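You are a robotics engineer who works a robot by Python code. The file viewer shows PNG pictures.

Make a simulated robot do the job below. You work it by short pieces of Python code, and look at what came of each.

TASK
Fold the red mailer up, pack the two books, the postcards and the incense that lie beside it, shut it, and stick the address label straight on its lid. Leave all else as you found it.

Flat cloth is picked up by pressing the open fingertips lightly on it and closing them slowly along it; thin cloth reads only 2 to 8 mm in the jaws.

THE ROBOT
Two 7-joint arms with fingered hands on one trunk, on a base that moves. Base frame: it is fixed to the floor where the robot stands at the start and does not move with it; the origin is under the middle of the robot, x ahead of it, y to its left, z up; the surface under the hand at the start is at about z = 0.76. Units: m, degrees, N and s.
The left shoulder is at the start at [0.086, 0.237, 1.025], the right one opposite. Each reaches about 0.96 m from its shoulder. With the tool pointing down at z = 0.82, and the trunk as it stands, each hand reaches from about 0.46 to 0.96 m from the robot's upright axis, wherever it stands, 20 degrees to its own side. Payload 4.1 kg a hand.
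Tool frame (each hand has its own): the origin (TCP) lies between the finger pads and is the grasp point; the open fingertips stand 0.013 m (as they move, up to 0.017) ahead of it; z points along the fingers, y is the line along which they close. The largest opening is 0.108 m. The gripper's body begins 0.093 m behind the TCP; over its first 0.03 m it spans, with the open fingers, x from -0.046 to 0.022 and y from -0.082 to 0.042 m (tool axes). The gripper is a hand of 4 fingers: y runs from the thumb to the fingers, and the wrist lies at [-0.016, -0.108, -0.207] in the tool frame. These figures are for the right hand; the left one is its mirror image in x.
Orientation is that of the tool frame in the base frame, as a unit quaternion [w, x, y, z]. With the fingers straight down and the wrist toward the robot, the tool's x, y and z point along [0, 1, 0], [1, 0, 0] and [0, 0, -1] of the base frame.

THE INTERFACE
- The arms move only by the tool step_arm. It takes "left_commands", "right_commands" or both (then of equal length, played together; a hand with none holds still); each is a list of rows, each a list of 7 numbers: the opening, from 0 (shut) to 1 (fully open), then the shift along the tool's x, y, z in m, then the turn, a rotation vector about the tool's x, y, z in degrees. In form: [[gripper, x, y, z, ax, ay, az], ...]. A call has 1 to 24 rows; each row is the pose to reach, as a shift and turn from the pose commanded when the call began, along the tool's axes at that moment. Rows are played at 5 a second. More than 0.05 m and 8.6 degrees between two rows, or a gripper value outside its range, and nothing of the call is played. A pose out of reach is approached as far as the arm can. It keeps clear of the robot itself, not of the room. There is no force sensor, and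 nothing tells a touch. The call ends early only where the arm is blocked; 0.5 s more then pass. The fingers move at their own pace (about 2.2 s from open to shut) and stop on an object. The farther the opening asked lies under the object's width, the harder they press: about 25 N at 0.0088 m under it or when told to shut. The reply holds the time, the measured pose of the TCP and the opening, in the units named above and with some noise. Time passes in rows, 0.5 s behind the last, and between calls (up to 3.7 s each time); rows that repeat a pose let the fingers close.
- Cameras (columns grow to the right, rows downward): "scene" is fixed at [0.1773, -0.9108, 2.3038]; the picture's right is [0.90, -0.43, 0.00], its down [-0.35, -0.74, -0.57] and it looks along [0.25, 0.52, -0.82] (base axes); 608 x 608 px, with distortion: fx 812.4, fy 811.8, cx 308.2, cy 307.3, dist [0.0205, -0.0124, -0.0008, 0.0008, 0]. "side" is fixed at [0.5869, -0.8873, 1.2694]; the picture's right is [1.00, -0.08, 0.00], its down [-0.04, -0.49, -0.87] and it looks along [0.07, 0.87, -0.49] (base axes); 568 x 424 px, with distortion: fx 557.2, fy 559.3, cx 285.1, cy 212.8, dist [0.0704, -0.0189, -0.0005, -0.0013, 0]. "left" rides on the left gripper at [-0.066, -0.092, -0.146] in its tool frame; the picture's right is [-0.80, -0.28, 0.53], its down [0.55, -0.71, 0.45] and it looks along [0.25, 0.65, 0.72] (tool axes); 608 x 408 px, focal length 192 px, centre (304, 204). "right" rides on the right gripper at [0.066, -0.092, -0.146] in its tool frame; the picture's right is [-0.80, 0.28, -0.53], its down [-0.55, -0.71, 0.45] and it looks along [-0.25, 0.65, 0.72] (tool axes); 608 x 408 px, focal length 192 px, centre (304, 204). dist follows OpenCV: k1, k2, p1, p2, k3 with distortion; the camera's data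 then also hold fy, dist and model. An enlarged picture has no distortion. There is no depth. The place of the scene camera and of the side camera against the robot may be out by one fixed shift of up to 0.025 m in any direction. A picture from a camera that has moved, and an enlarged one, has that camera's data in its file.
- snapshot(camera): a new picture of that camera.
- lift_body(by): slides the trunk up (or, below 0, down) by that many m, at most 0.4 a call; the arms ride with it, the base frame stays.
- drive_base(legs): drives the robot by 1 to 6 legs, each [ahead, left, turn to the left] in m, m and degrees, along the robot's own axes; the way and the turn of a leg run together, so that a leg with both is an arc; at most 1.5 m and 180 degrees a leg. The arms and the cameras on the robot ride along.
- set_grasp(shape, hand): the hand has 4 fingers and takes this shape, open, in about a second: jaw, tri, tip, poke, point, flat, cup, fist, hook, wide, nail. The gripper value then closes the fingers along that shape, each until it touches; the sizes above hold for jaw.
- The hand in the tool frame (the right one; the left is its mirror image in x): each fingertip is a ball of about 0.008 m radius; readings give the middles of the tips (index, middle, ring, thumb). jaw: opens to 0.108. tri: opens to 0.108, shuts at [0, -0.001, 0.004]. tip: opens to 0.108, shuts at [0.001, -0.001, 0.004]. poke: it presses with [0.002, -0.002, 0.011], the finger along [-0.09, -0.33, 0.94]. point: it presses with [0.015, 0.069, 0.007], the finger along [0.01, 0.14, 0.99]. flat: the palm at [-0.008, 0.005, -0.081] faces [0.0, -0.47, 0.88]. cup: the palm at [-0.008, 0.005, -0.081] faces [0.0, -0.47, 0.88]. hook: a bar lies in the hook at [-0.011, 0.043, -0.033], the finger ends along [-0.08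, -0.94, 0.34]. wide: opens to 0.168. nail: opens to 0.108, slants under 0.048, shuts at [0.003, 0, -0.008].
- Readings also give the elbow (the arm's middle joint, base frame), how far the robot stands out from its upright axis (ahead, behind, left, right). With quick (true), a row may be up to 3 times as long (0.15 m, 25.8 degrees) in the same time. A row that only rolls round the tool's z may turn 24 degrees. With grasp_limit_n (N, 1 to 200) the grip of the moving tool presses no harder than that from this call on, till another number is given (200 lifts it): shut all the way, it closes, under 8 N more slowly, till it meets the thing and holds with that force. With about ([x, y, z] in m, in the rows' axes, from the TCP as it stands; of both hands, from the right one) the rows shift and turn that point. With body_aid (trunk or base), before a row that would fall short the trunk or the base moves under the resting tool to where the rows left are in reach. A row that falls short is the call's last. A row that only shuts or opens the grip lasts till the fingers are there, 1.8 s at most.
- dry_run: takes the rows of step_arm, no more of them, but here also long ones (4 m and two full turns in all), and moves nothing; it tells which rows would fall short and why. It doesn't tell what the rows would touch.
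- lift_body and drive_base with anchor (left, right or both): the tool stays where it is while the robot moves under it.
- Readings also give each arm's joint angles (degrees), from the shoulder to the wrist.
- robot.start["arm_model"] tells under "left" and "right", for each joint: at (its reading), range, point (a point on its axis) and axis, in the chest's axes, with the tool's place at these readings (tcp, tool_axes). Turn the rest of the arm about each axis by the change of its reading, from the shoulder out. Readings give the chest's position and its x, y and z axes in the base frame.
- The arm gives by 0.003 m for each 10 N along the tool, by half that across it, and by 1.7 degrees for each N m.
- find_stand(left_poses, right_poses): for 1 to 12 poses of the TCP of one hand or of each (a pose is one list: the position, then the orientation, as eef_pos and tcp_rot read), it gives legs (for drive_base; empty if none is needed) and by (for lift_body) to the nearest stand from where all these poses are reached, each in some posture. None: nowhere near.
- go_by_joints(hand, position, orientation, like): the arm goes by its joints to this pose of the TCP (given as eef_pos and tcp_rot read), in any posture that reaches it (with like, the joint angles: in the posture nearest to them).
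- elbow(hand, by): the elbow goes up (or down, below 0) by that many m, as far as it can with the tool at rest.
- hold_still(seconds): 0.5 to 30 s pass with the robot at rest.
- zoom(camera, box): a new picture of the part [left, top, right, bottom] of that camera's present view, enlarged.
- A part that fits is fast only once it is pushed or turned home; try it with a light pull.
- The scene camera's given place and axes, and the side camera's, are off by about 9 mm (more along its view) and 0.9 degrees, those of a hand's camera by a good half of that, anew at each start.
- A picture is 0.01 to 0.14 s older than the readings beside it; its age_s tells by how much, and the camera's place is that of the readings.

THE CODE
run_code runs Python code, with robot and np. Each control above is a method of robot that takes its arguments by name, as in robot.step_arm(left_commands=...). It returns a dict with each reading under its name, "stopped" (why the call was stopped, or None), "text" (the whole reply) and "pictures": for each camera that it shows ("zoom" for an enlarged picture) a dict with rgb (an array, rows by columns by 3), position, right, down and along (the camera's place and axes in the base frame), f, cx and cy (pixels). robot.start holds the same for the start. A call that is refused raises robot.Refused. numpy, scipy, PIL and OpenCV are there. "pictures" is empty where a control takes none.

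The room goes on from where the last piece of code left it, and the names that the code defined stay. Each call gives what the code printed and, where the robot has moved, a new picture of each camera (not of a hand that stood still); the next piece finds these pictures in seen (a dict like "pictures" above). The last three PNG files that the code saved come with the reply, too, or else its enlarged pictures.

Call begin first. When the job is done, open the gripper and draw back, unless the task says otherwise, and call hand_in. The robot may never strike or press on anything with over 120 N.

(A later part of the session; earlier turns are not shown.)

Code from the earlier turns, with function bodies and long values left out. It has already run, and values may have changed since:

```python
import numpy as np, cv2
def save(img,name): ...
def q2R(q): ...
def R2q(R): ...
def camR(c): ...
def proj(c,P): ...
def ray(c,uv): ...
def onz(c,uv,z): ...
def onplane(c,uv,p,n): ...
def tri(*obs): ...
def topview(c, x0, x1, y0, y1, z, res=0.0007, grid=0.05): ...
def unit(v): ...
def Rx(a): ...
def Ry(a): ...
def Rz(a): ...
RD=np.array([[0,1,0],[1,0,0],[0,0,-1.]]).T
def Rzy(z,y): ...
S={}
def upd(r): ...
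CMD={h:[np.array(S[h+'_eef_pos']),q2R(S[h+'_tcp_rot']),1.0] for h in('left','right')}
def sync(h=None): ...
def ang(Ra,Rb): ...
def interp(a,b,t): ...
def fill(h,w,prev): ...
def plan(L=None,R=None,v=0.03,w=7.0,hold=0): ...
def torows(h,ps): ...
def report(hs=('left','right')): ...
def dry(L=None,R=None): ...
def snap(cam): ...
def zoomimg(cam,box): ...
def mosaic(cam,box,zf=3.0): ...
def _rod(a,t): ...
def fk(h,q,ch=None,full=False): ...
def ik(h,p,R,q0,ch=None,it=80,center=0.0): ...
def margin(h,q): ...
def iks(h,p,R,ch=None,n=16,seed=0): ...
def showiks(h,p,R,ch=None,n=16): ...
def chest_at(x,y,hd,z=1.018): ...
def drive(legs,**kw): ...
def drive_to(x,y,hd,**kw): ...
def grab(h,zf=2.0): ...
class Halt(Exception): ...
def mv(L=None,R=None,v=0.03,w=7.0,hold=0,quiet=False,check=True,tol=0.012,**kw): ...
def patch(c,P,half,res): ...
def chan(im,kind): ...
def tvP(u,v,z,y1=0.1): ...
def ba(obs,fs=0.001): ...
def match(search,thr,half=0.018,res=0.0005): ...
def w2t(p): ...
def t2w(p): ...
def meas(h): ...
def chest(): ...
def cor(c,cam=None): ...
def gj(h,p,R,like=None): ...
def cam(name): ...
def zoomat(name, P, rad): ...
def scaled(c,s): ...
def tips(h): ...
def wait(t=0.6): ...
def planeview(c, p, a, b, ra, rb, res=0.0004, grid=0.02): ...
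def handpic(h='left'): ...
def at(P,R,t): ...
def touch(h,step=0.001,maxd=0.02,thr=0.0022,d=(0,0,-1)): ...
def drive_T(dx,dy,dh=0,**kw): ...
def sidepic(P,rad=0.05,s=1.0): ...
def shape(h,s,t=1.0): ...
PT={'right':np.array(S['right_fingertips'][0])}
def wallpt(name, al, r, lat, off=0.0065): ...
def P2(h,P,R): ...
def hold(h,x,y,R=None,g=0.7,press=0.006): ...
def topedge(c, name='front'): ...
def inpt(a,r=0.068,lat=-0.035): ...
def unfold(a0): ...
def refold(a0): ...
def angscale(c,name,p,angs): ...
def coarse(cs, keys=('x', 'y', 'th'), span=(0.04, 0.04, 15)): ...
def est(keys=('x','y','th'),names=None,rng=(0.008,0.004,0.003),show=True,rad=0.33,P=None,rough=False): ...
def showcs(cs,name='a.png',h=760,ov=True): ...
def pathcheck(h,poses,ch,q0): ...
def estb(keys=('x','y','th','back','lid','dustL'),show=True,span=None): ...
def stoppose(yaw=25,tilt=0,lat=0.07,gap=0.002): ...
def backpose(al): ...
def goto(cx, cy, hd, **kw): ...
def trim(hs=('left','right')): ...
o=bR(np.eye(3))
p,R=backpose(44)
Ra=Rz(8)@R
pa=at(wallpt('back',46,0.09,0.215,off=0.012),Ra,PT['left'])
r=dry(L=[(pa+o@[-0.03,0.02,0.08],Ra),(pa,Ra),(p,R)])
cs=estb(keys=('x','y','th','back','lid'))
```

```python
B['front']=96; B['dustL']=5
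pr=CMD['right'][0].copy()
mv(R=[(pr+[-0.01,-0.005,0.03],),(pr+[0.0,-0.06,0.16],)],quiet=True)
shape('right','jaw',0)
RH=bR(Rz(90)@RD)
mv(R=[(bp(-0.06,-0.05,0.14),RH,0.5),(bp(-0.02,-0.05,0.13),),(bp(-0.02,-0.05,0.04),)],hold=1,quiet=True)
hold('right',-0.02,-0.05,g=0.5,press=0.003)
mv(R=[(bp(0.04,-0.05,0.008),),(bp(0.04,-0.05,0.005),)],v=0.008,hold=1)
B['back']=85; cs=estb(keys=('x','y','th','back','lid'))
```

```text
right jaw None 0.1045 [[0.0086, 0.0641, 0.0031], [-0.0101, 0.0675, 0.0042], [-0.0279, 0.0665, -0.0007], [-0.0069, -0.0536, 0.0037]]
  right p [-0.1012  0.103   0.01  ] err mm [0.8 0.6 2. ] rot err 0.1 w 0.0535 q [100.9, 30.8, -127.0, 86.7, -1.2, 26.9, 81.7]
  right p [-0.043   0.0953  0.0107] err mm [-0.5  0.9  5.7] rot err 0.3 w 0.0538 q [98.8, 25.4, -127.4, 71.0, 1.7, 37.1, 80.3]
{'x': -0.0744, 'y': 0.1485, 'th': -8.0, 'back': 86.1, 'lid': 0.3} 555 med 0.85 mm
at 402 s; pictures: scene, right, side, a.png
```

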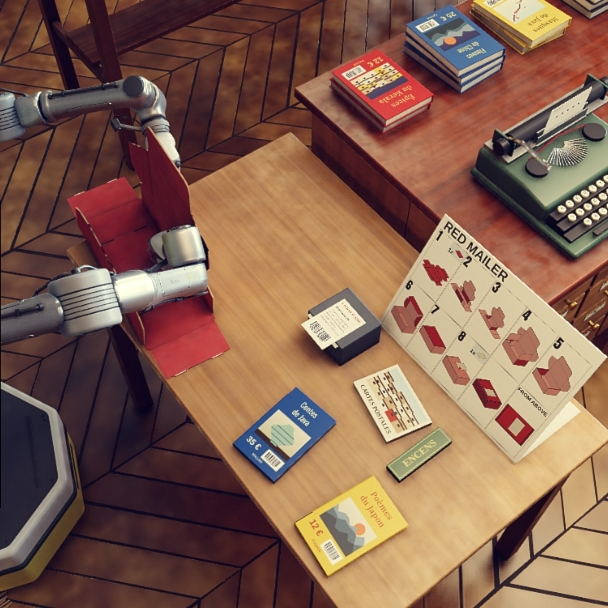

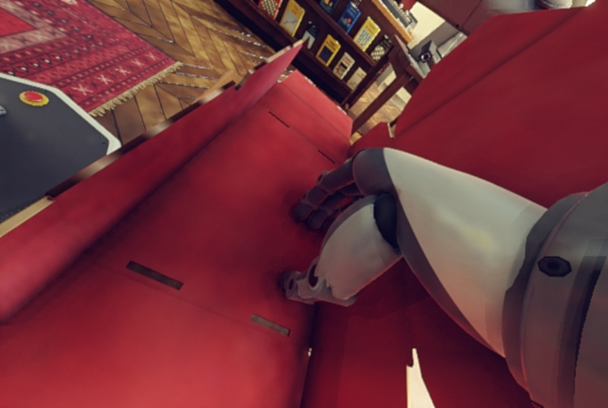

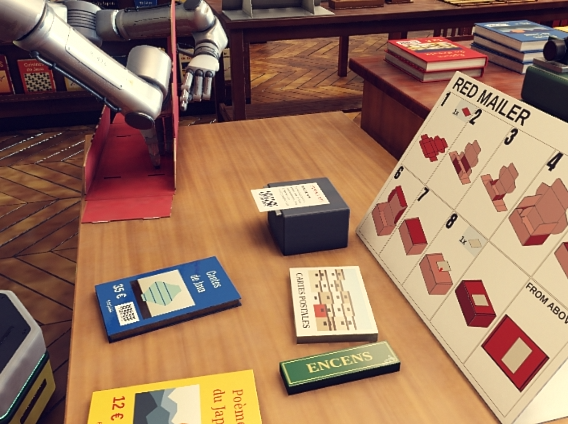

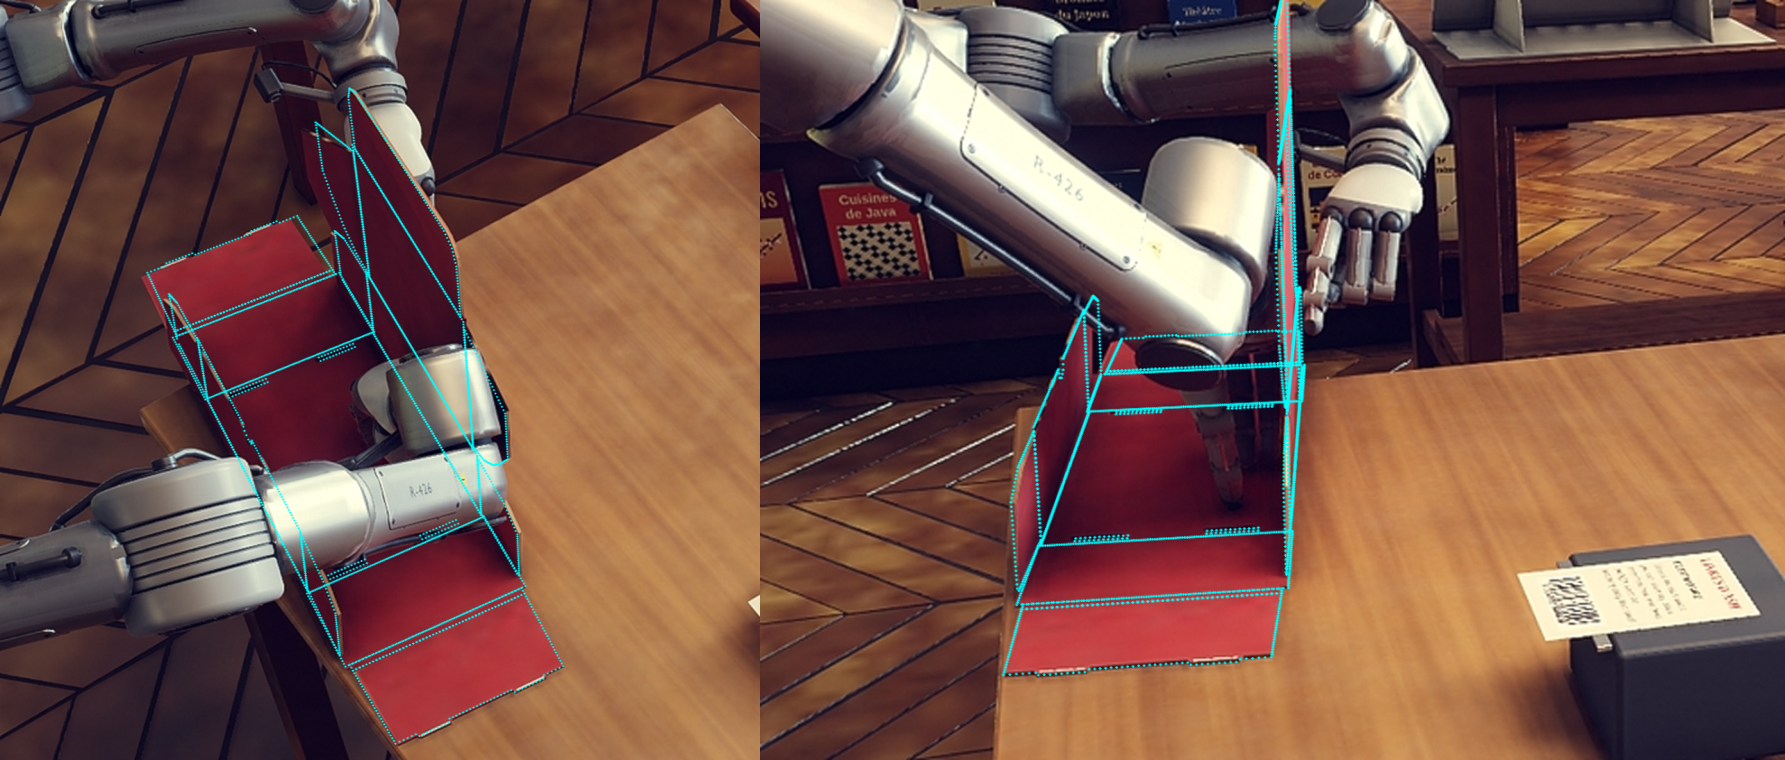

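```python
PT['point_right']=np.array([0.0147,0.0673,0.0005]); PT['point_left']=np.array([-0.0149,0.0673,0.0005])
def earpose(be,s=1,r=0.055,z=0.038,off=0.008):
    # back ear, s=+1 left, -1 right
    h='left' if s>0 else 'right'; b=np.radians(be)
    x=0.0815+z/np.tan(np.radians(B['back']))-r*np.sin(b)+off*np.cos(b); y=0.118+r*np.cos(b)+off*np.sin(b)
    R=bR(Rz(-s*np.interp(be,[0,30,90],[98,90,66]))@Ry(-28)@RD)
    return (at(bp(x,s*y,z),R,PT['point_'+h]),R)
p,R=earpose(-15)
mv(L=[(p+[0.005,0,0.02],R),(p,R)],quiet=True)
mv(L=[earpose(a) for a in range(-5,96,10)],v=0.012,hold=1)
c=cam('left'); B['beL']=95; im1=overlay(c,names=['beL','back'])
mv(L=[earpose(a) for a in (105,115,125,132,138)],v=0.012,hold=1)
B['beL']=138; c=cam('left'); im2=overlay(c,names=['beL','back'])
mv(L=[earpose(a) for a in (128,118,108,98,88,78,68)],v=0.012,hold=2)
B['beL']=90; c=cam('left'); im3=overlay(c,names=['beL','back'])
save(np.hstack([im[60:360,230:560] for im in(im1,im2,im3)]).repeat(2,0).repeat(2,1),'b.png')
c1=sceneview(0.15,bp(0.03,0.1,0.04),1.5); save(overlay(c1,names=['beL','base','feL']),'a.png')
```

```text
left p [-0.0322  0.3272  0.0058] err mm [-0.9  1.3 -1. ] rot err 0.4 w 0.0 q [13.7, 71.4, -26.2, 116.9, 103.5, -27.2, -39.9]
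  left p [-0.0245  0.288   0.0072] err mm [-0.4  2.1  0.4] rot err 0.1 w 0.1036 q [19.2, 68.3, -32.5, 117.3, 91.9, -25.2, -28.9]
  left p [-0.0128  0.3499  0.0057] err mm [-1.8  0.8 -1.1] rot err 0.1 w 0.1036 q [15.3, 66.5, -18.3, 105.3, 118.1, -45.6, -58.3]
at 411 s; pictures: scene, left, side, b.png, a.png
```

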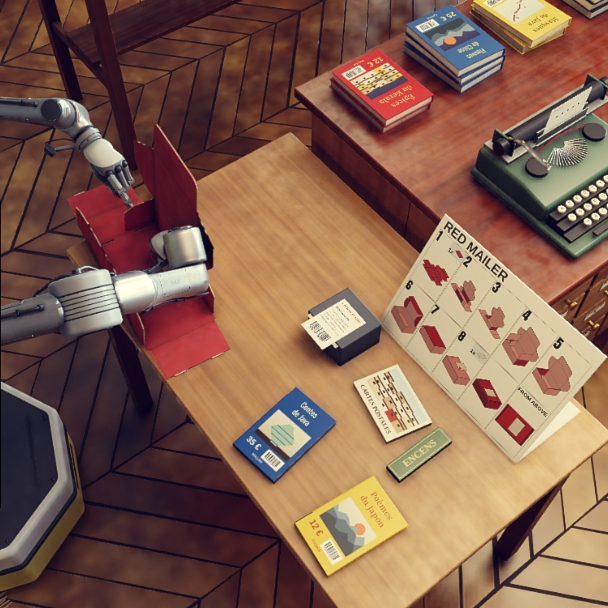

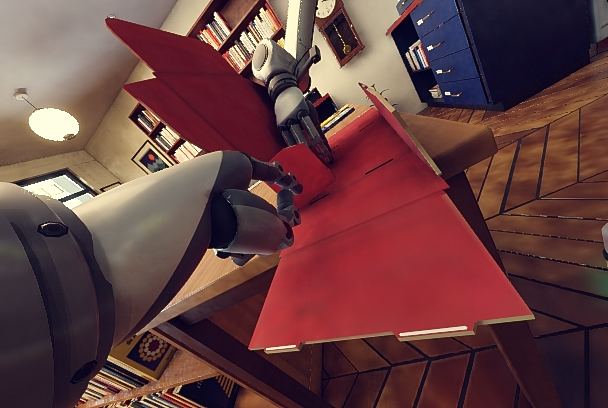

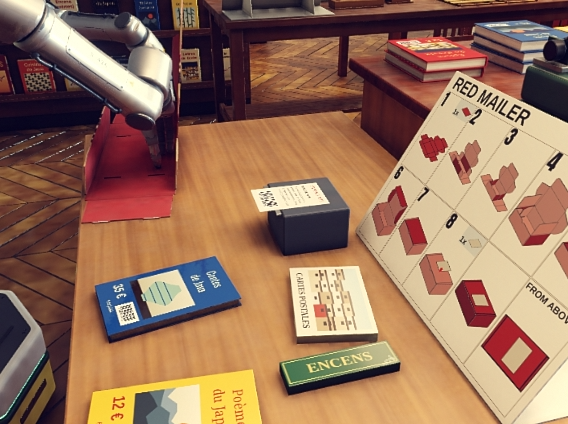

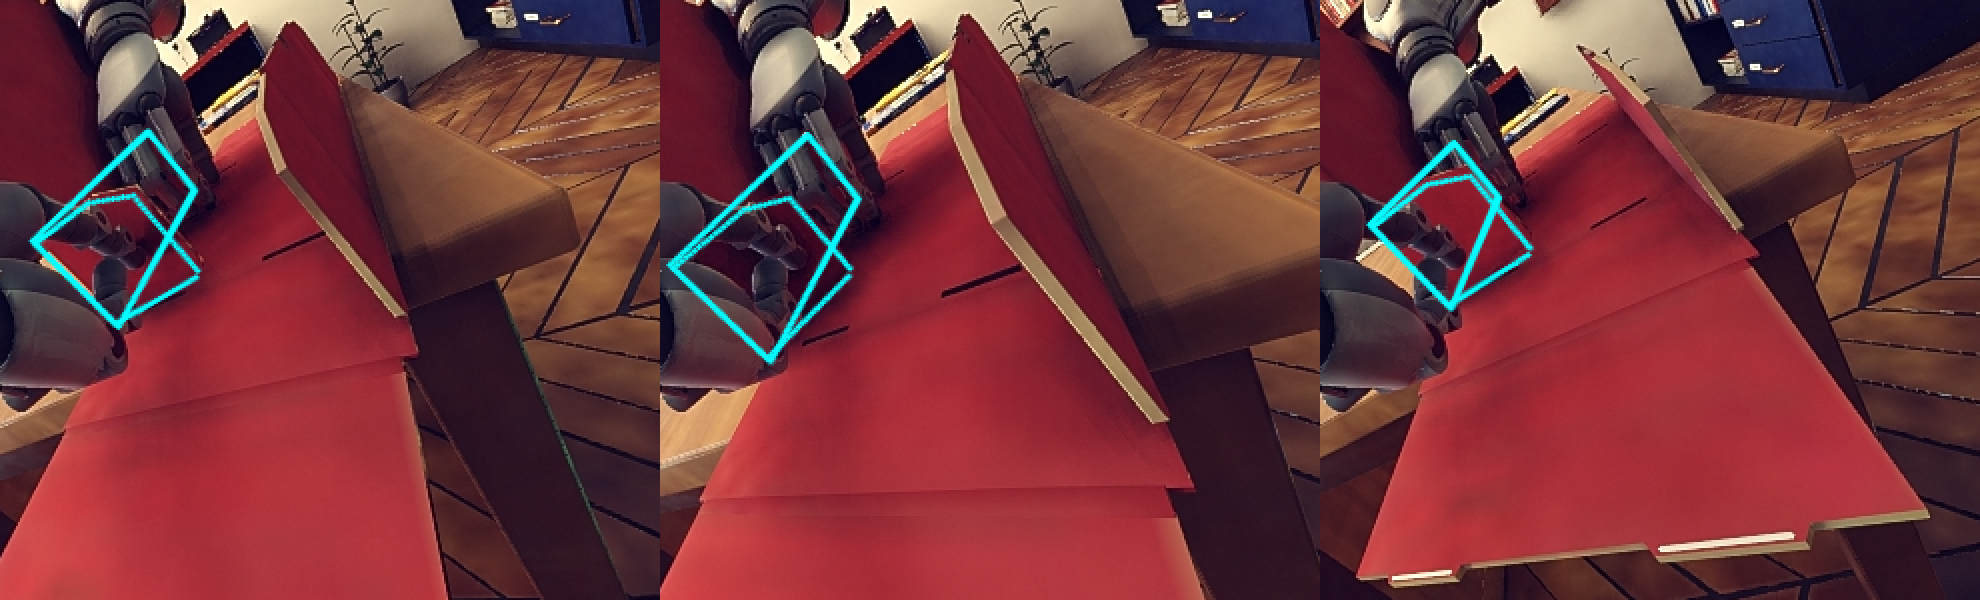

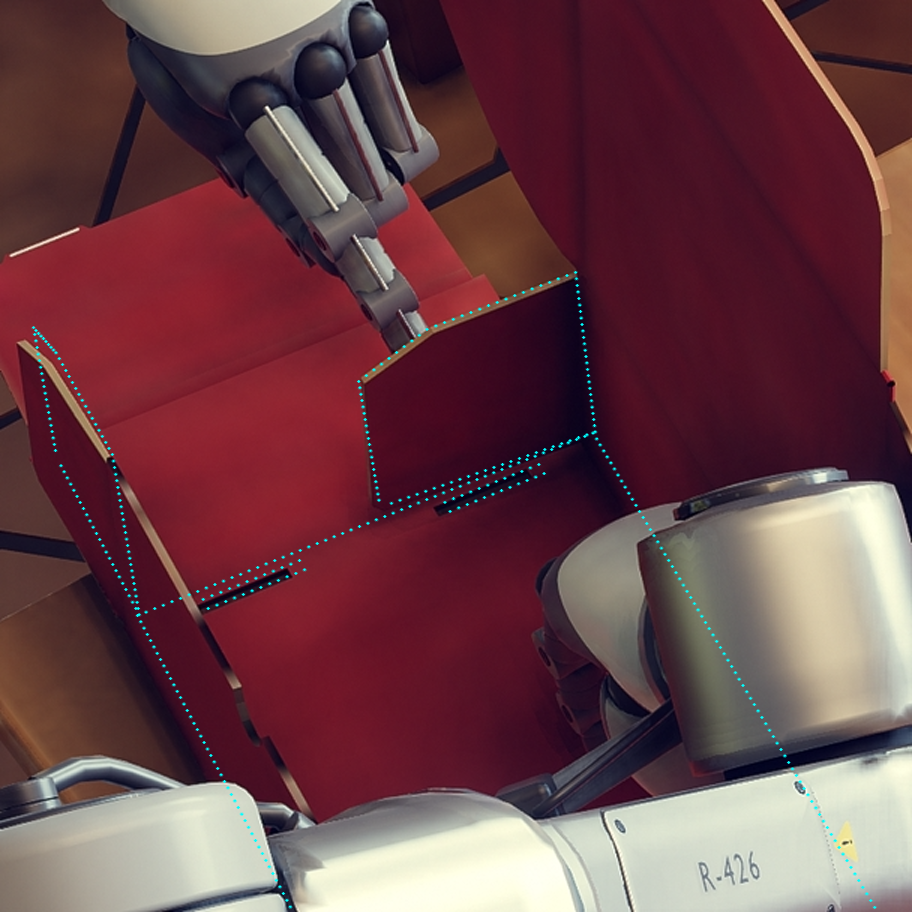

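```python
B['beL']=91
def fearpose(be,s=1,r=0.055,z=0.038,off=0.008):
    h='left' if s>0 else 'right'; b=np.radians(be)
    x=-(0.0815+z/np.tan(np.radians(B['front']))-r*np.sin(b)+off*np.cos(b)); y=0.118+r*np.cos(b)+off*np.sin(b)
    R=bR(Rz(-s*np.interp(be,[0,90,140],[55,78,82]))@Ry(-28)@RD)
    return (at(bp(x,s*y,z),R,PT['point_'+h]),R)
o=bR(np.eye(3)); B['front']=86
p,R=fearpose(-22)
mv(L=[(CMD['left'][0]+o@[0,0.03,0.09],),(p+[0,0,0.09],R)],quiet=True)
mv(R=[(bp(0.04,-0.05,0.009),),(bp(-0.045,-0.05,0.009),),(bp(-0.058,-0.05,0.009),bR(Ry(-3)@Rz(90)@RD)),(bp(-0.058,-0.05,0.005),)],v=0.01,hold=1)
mv(L=[(p,R)],quiet=True)
cs=estb(keys=('x','y','th'),show=False)
c1=sceneview(0.17,bp(-0.03,0.08,0.04),1.5); save(overlay(c1,names=['beL','base','feL','front']),'a.png'); print(topedge(c1))
```

```text
right p [-0.137   0.1085  0.0105] err mm [1.7 1.5 5.5] rot err 0.6 w 0.0536 q [100.8, 34.7, -125.9, 96.9, -4.9, 17.5, 82.1]
{'x': -0.0743, 'y': 0.1492, 'th': -8.0} 495 med 0.83 mm
(np.float64(89.0), np.float32(23.355818))
at 420 s; pictures: scene, right, left, side, a.png
```

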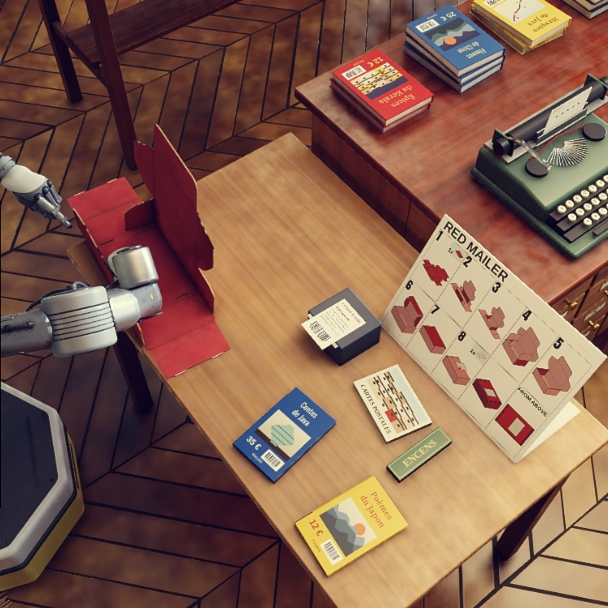

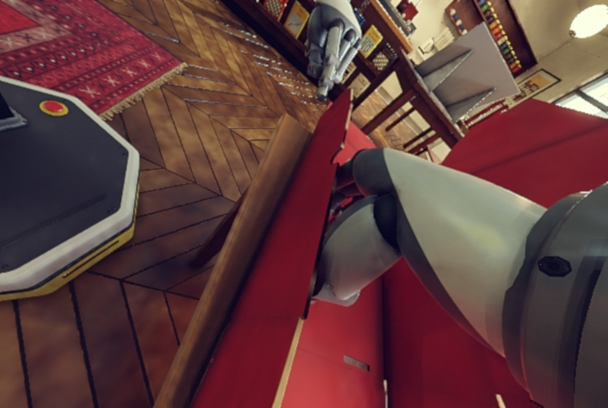

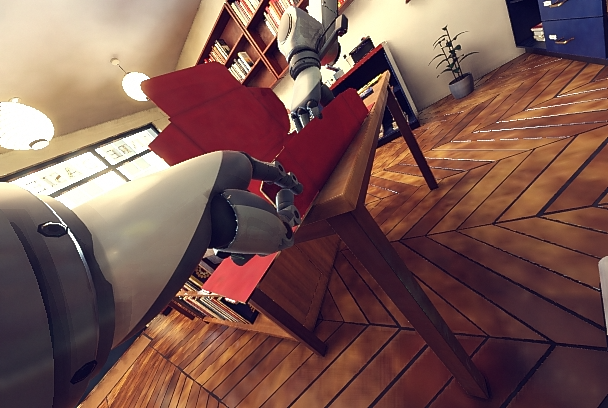

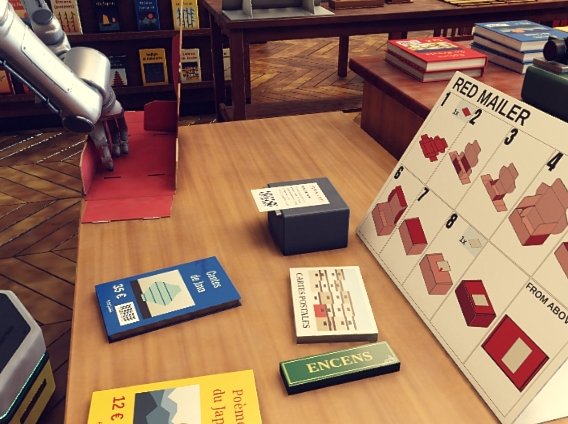

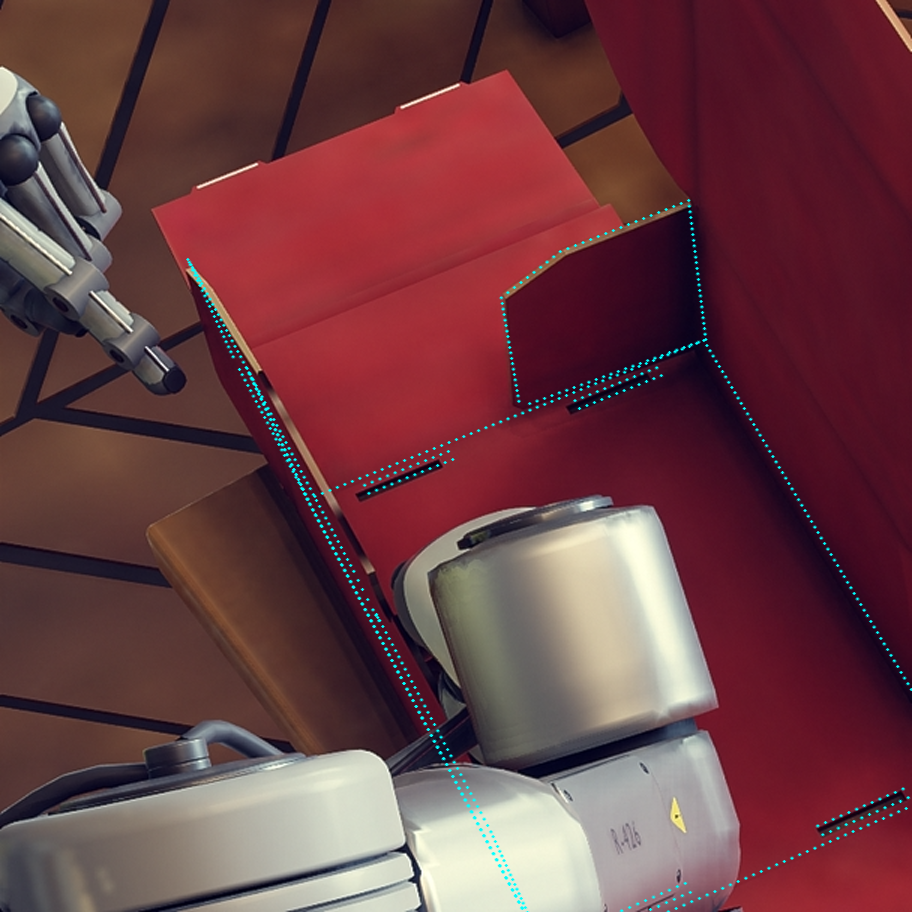

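```python
mv(R=[(bp(-0.059,-0.05,0.005),bR(Ry(-6)@Rz(90)@RD))],w=2,hold=1)
mv(L=[fearpose(a) for a in list(range(-12,130,10))+[134,138]],v=0.012,hold=1)
B['feL']=138; c1=sceneview(0.17,bp(-0.03,0.08,0.04),1.2); im1=overlay(c1,names=['beL','base','feL','front'])
mv(L=[fearpose(a) for a in (128,118,108,98,88,78,68)],v=0.012,hold=2)
B['feL']=90; c1=sceneview(0.17,bp(-0.03,0.08,0.04),1.2); im2=overlay(c1,names=['beL','base','feL','front'])
save(np.hstack([im1,im2]),'a.png')
```

```text
right p [-0.1383  0.109   0.0107] err mm [1.4 1.1 5.7] rot err 0.9 w 0.0536 q [100.6, 35.8, -125.2, 99.4, -6.4, 13.3, 81.4]
  left p [-0.0881  0.2984  0.0062] err mm [ 1.   2.  -0.6] rot err 0.3 w 0.0 q [26.0, 77.1, -41.0, 117.2, 128.7, -30.0, -64.0]
  left p [-0.0857  0.3602  0.0061] err mm [-0.6 -0.  -0.7] rot err 0.5 w 0.0 q [14.8, 84.5, -33.1, 118.7, 137.0, -24.8, -69.8]
at 428 s; pictures: scene, right, left, side, a.png
```

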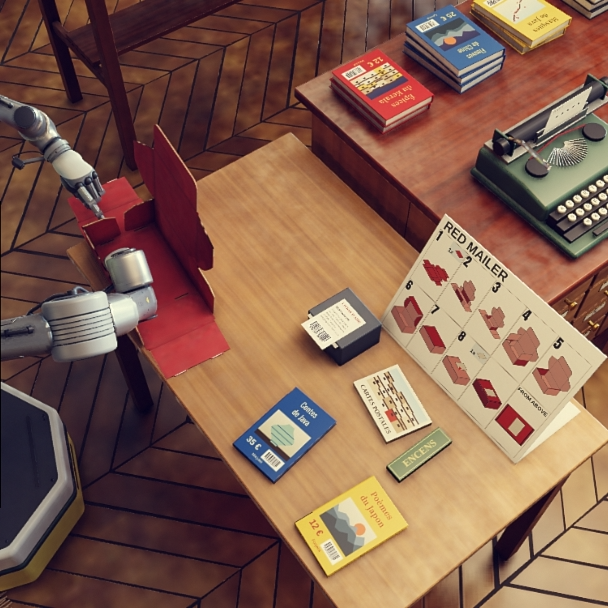

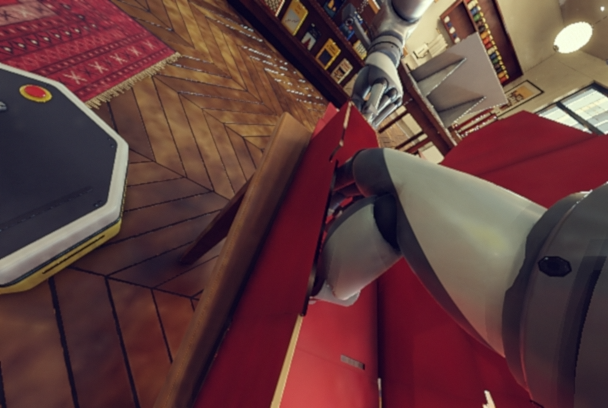

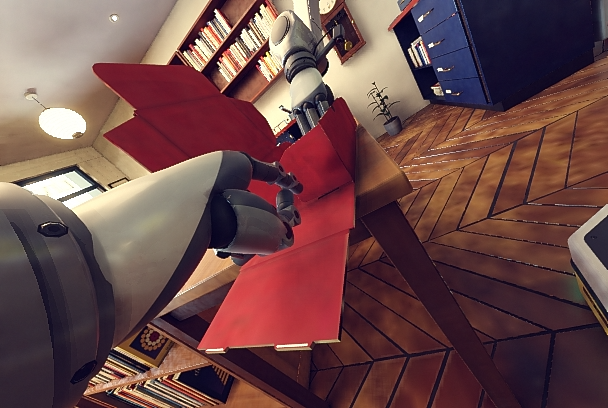

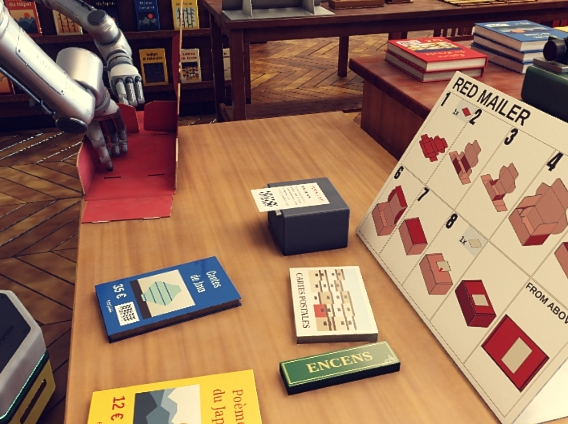

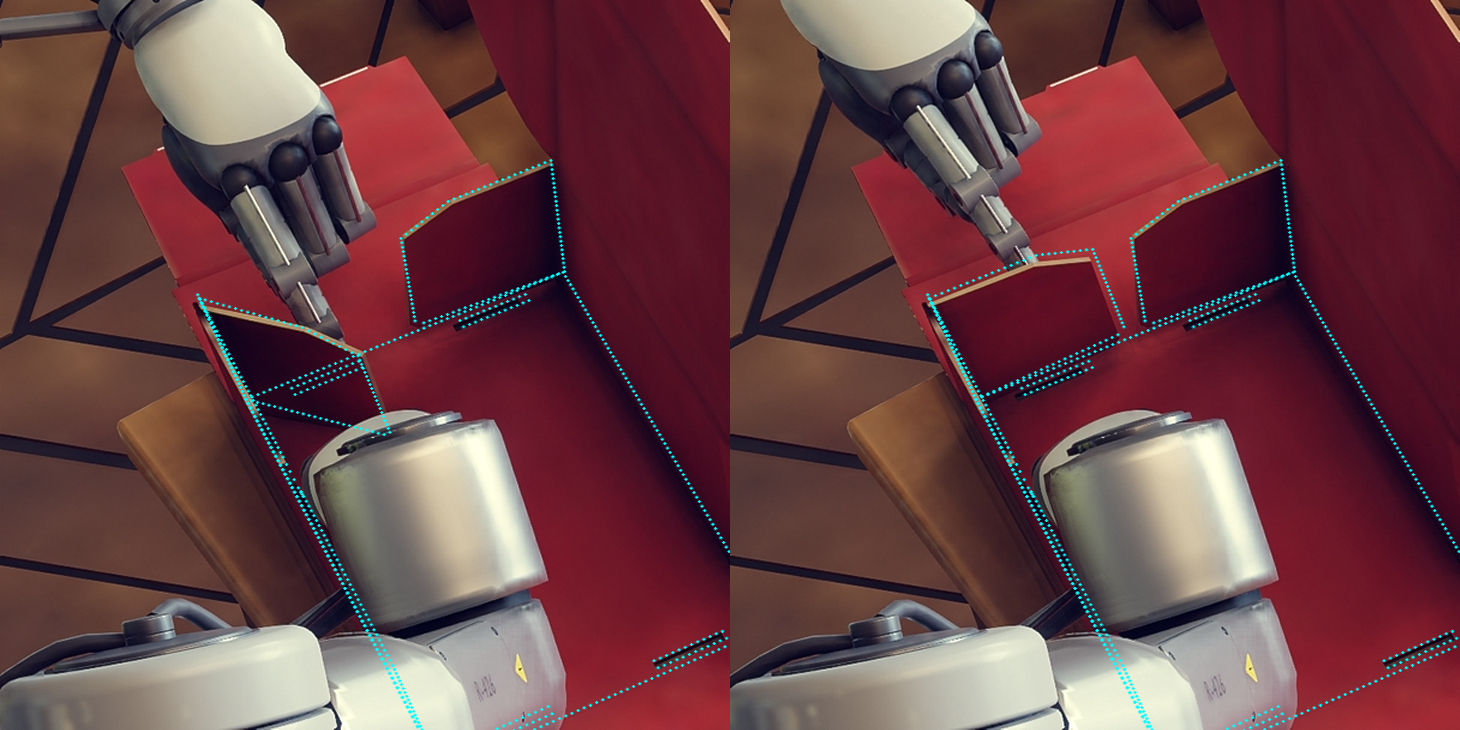

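```python
B['feL']=91
mv(L=[(CMD['left'][0]+o@[0,0.03,0.12],)],quiet=True)
mv(R=[(bp(-0.055,-0.05,0.012),bR(Rz(90)@RD)),(bp(-0.03,-0.05,0.02),),(bp(-0.03,-0.05,0.13),),(bp(-0.05,-0.24,0.16),)],quiet=True)
shape('left','jaw',0); shape('right','point')
cs=estb(keys=('x','y','th','back','lid'))
ps=[earpose(a,-1) for a in(-20,30,90,140)]+[fearpose(a,-1) for a in(-20,30,90,140)]
print(chest()[0]); print(pathcheck('right',ps,chest(),S['right_joint angles']))
print(pathcheck('left',[(bp(x,0.035,0.01),bR(Rz(-90)@RD)) for x in(0.04,-0.06)],chest(),S['left_joint angles'])); report()
```

```text
left jaw None 0.1043 [[-0.0089, 0.0625, 0.0041], [0.0103, 0.0573, 0.0054], [0.0285, 0.0484, 0.0014], [0.0067, -0.0572, 0.0028]]
right point None 0.0 [[0.0144, 0.0682, -0.0004], [-0.0104, -0.0074, -0.0616], [-0.0265, -0.0109, -0.067], [0.0108, 0.035, -0.0294]]
{'x': -0.0769, 'y': 0.148, 'th': -7.4, 'back': 83.0, 'lid': 4.3} 741 med 0.84 mm
[-0.6579  0.2391  0.3311]
([-1, 27, 62, 63, 30, 43, 62, 61], array([ 54.,  48., -72.,  82., -35.,  45.,  87.]))
([37, 17], array([ 48.,  60., -58., 127.,  75., -54.,  -7.]))
  left p [-0.0802  0.3914  0.126 ] err mm [ 0.7  1.5 -0.8] rot err 0.6 w 0.1067 q [7.7, 97.4, -14.7, 120.5, 151.2, -31.9, -68.7]
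  right p [-0.1577 -0.082   0.1614] err mm [-0.6 -0.5  1.4] rot err 0.3 w 0.0 q [109.7, 60.0, -126.1, 93.9, -15.0, 48.1, 84.9]
at 436 s; pictures: scene, right, left, side, a.png
```

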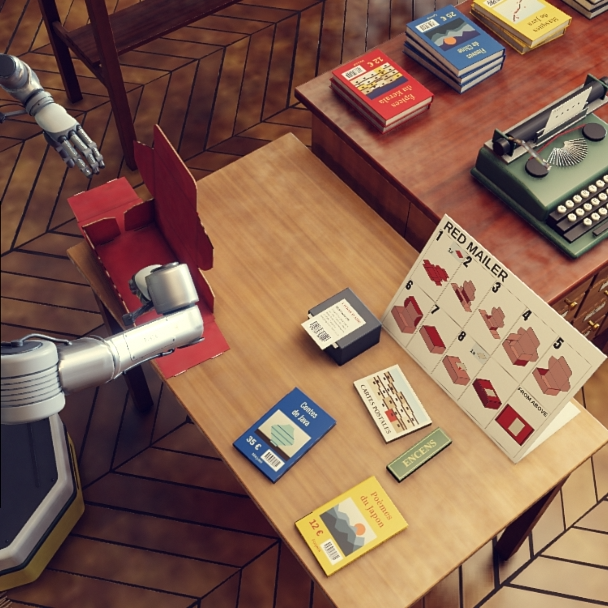

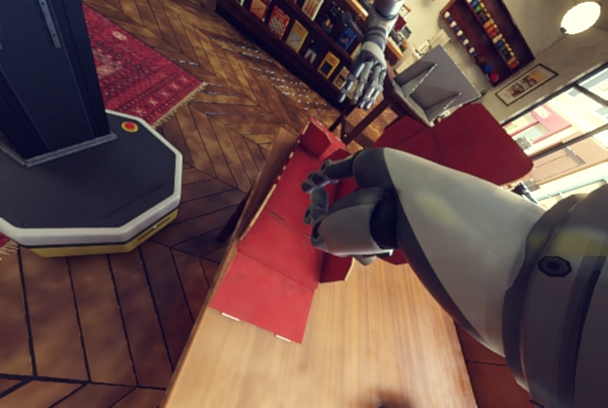

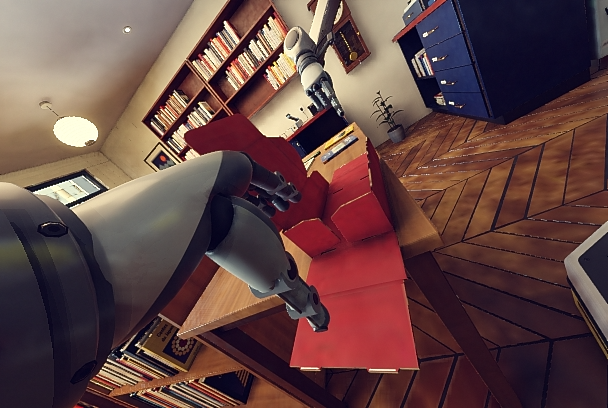

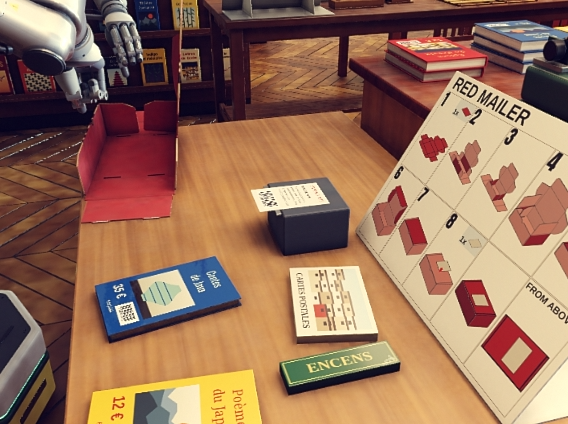

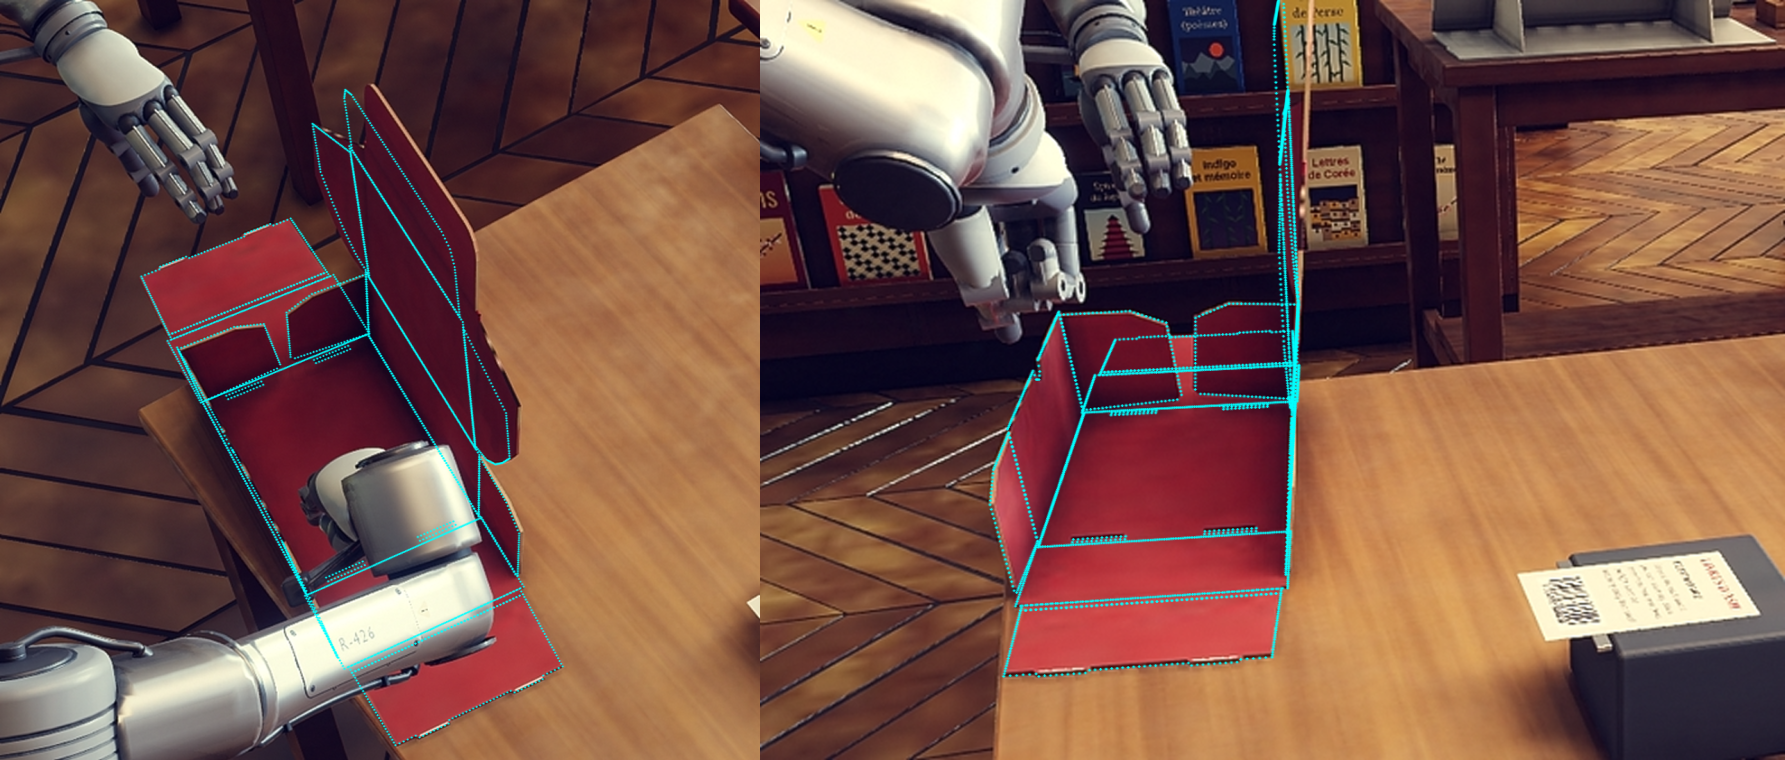

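```python
def redmask(im):
    im=im.astype(np.float32); r,g,b=im[...,0],im[...,1],im[...,2]
    return ((r>1.9*g)&(r>70)&(b>0.75*g)&(b<1.5*g+10))|((r>3.0*g)&(r>40)&(b>g)&(b<0.6*r))
mv(R=[([-0.18,-0.2,0.17],)],L=[([-0.10,0.42,0.17],bR(Rz(-90)@RD),0.5)],quiet=True)
goto(-0.64,0.17,-8); report()
B['lid']=-1; cs=estb(keys=('x','y','th','back','lid'),show=False)
mv(L=[(bp(-0.03,0.2,0.15),bR(Rz(-90)@RD),0.5),(bp(-0.01,0.04,0.13),),(bp(-0.01,0.04,0.04),)],quiet=True)
hold('left',-0.01,0.04,g=0.5,press=0.003)
mv(L=[(bp(0.04,0.04,0.008),),(bp(0.04,0.04,0.005),)],v=0.008,hold=1)
cs=estb(keys=('x','y','th','back','lid'))
```

```text
None [-0.2342, 0.1791, 3.4]
chest [-0.6329  0.1726  0.3333]
  left p [-0.1215  0.4599  0.1674] err mm [0. 0. 0.] rot err 0.0 w 0.0535 q [34.0, 97.9, -25.8, 124.6, 125.6, -61.5, -43.7]
  right p [-0.0767 -0.1619  0.1708] err mm [0. 0. 0.] rot err 0.0 w 0.0 q [104.8, 69.3, -123.5, 85.0, -19.3, 61.8, 78.4]
{'x': -0.0778, 'y': 0.1489, 'th': -7.2, 'back': 82.7, 'lid': -0.1} 1090 med 0.68 mm
  left p [-0.0821  0.1918  0.0099] err mm [0.6 2.  1.9] rot err 0.4 w 0.0539 q [49.6, 51.2, -52.1, 117.7, 83.7, -63.0, -22.5]
  left p [-0.0349  0.1846  0.0114] err mm [-1.8  1.1  6.4] rot err 0.3 w 0.0535 q [53.1, 47.7, -51.7, 107.2, 87.8, -64.6, -29.3]
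{'x': -0.0772, 'y': 0.1496, 'th': -7.4, 'back': 81.2, 'lid': 2.0} 909 med 0.75 mm
at 450 s; pictures: scene, right, left, side, a.png
```

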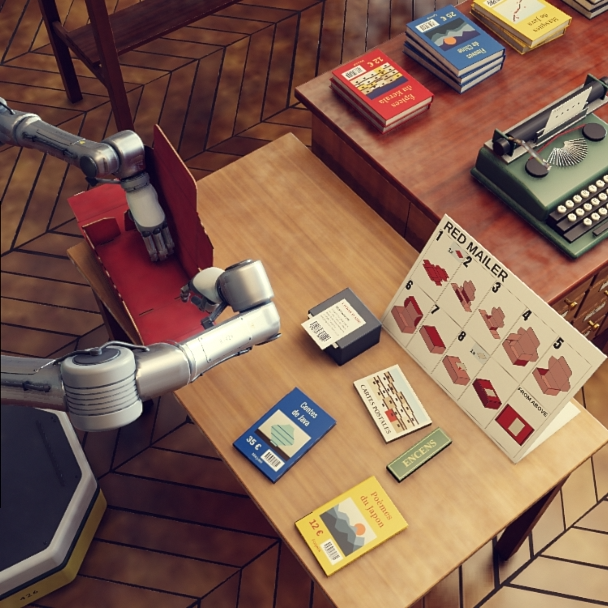

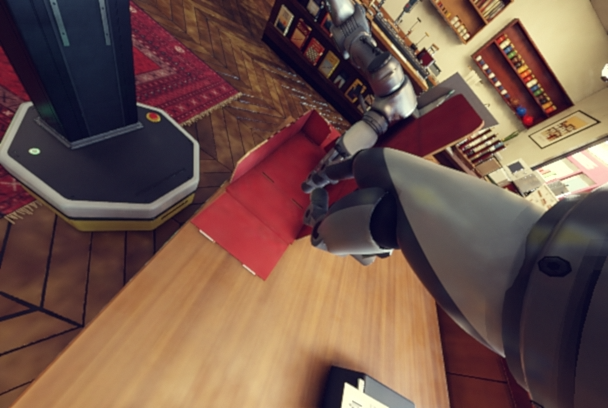

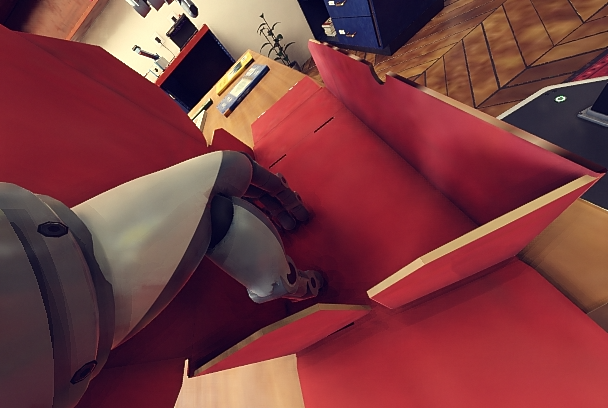

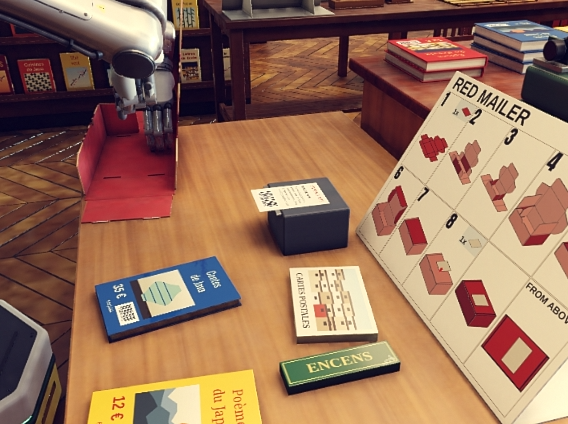

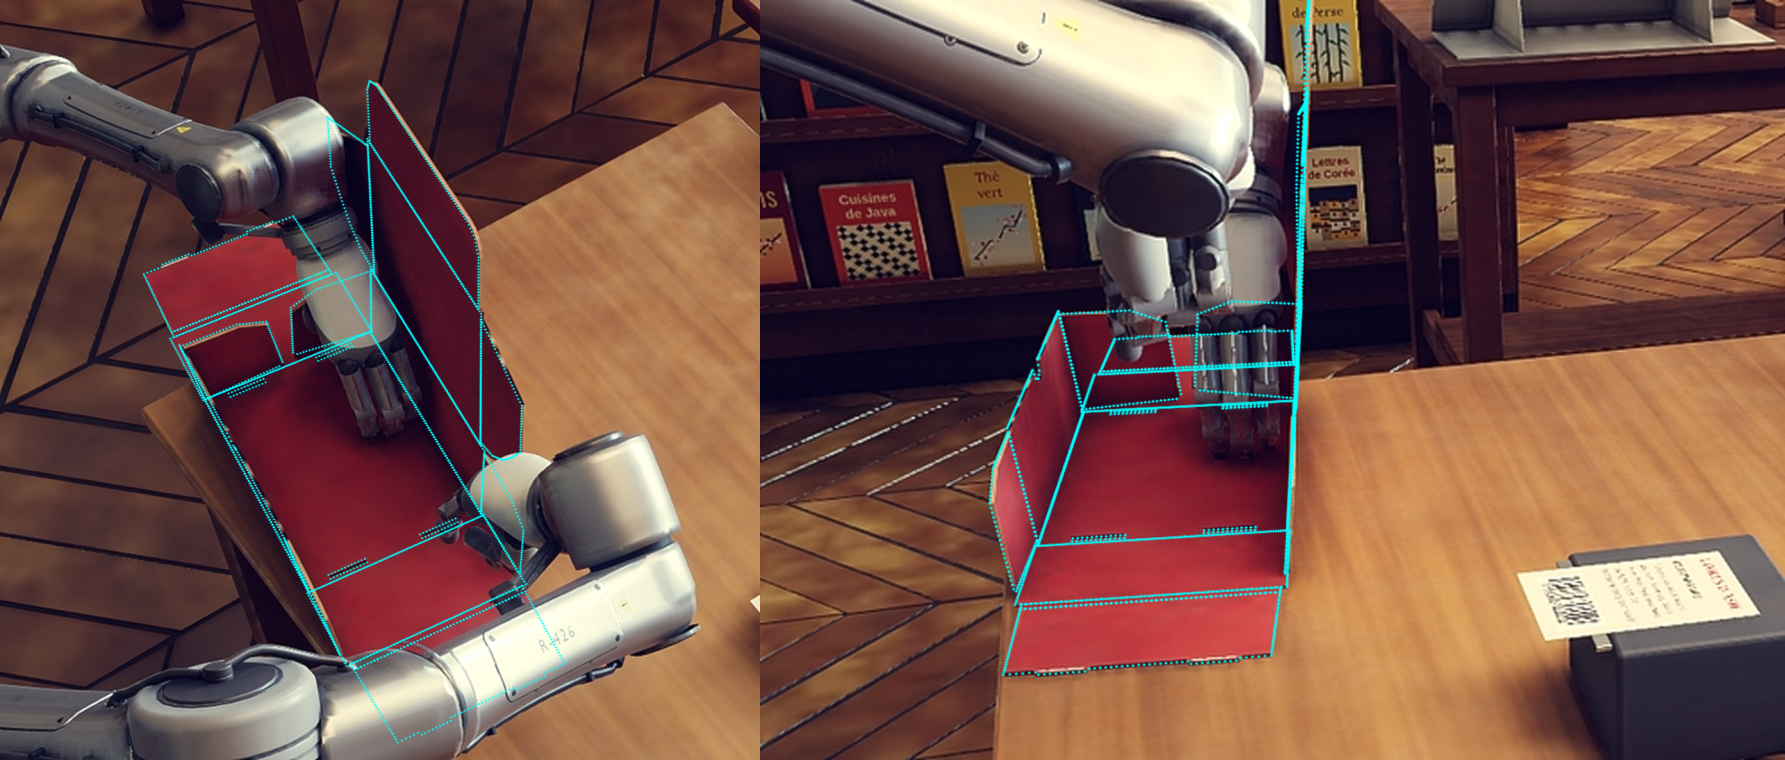

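```python
o=bR(np.eye(3)); B['back']=82; B['lid']=0
p,R=earpose(-15,-1)
mv(R=[(p+o@[-0.02,-0.06,0.09],R),(p+o@[0,-0.04,0.01],R),(p,R)]); print(w2t(S['right_elbow']))
mv(R=[earpose(a,-1) for a in list(range(-5,130,10))+[132,138]],v=0.012,hold=1)
B['beR']=138; c1=sceneview(0.17,bp(0.0,-0.08,0.04),1.2); im1=overlay(c1,names=['beR','base','feR','front'])
mv(R=[earpose(a,-1) for a in (128,118,108,98,88,78,68)],v=0.012,hold=2)
mv(R=[(CMD['right'][0]+o@[-0.02,-0.04,0.09],)],quiet=True)
B['beR']=90; c1=sceneview(0.17,bp(0.0,-0.08,0.04),1.2); im2=overlay(c1,names=['beR','base','feR','front'])
save(np.hstack([im1,im2]),'a.png')
```

```text
right p [ 0.0243 -0.0934  0.0083] err mm [ 0.  -1.8  1.5] rot err 0.7 w 0.0 q [73.0, 43.4, -111.0, 46.4, 8.4, 75.2, 56.2]
[-0.2846 -0.2841  0.2821]
  right p [-0.0623  0.0021  0.0103] err mm [ 0.4 -1.5  3.5] rot err 0.5 w 0.0 q [54.9, 61.9, -85.3, 108.5, 12.8, 3.8, 52.4]
  right p [-0.0682 -0.0591  0.0077] err mm [-1.3  1.9  0.9] rot err 0.2 w 0.0 q [62.6, 66.4, -96.6, 99.5, 11.0, 24.4, 52.9]
at 463 s; pictures: scene, right, side, a.png
```

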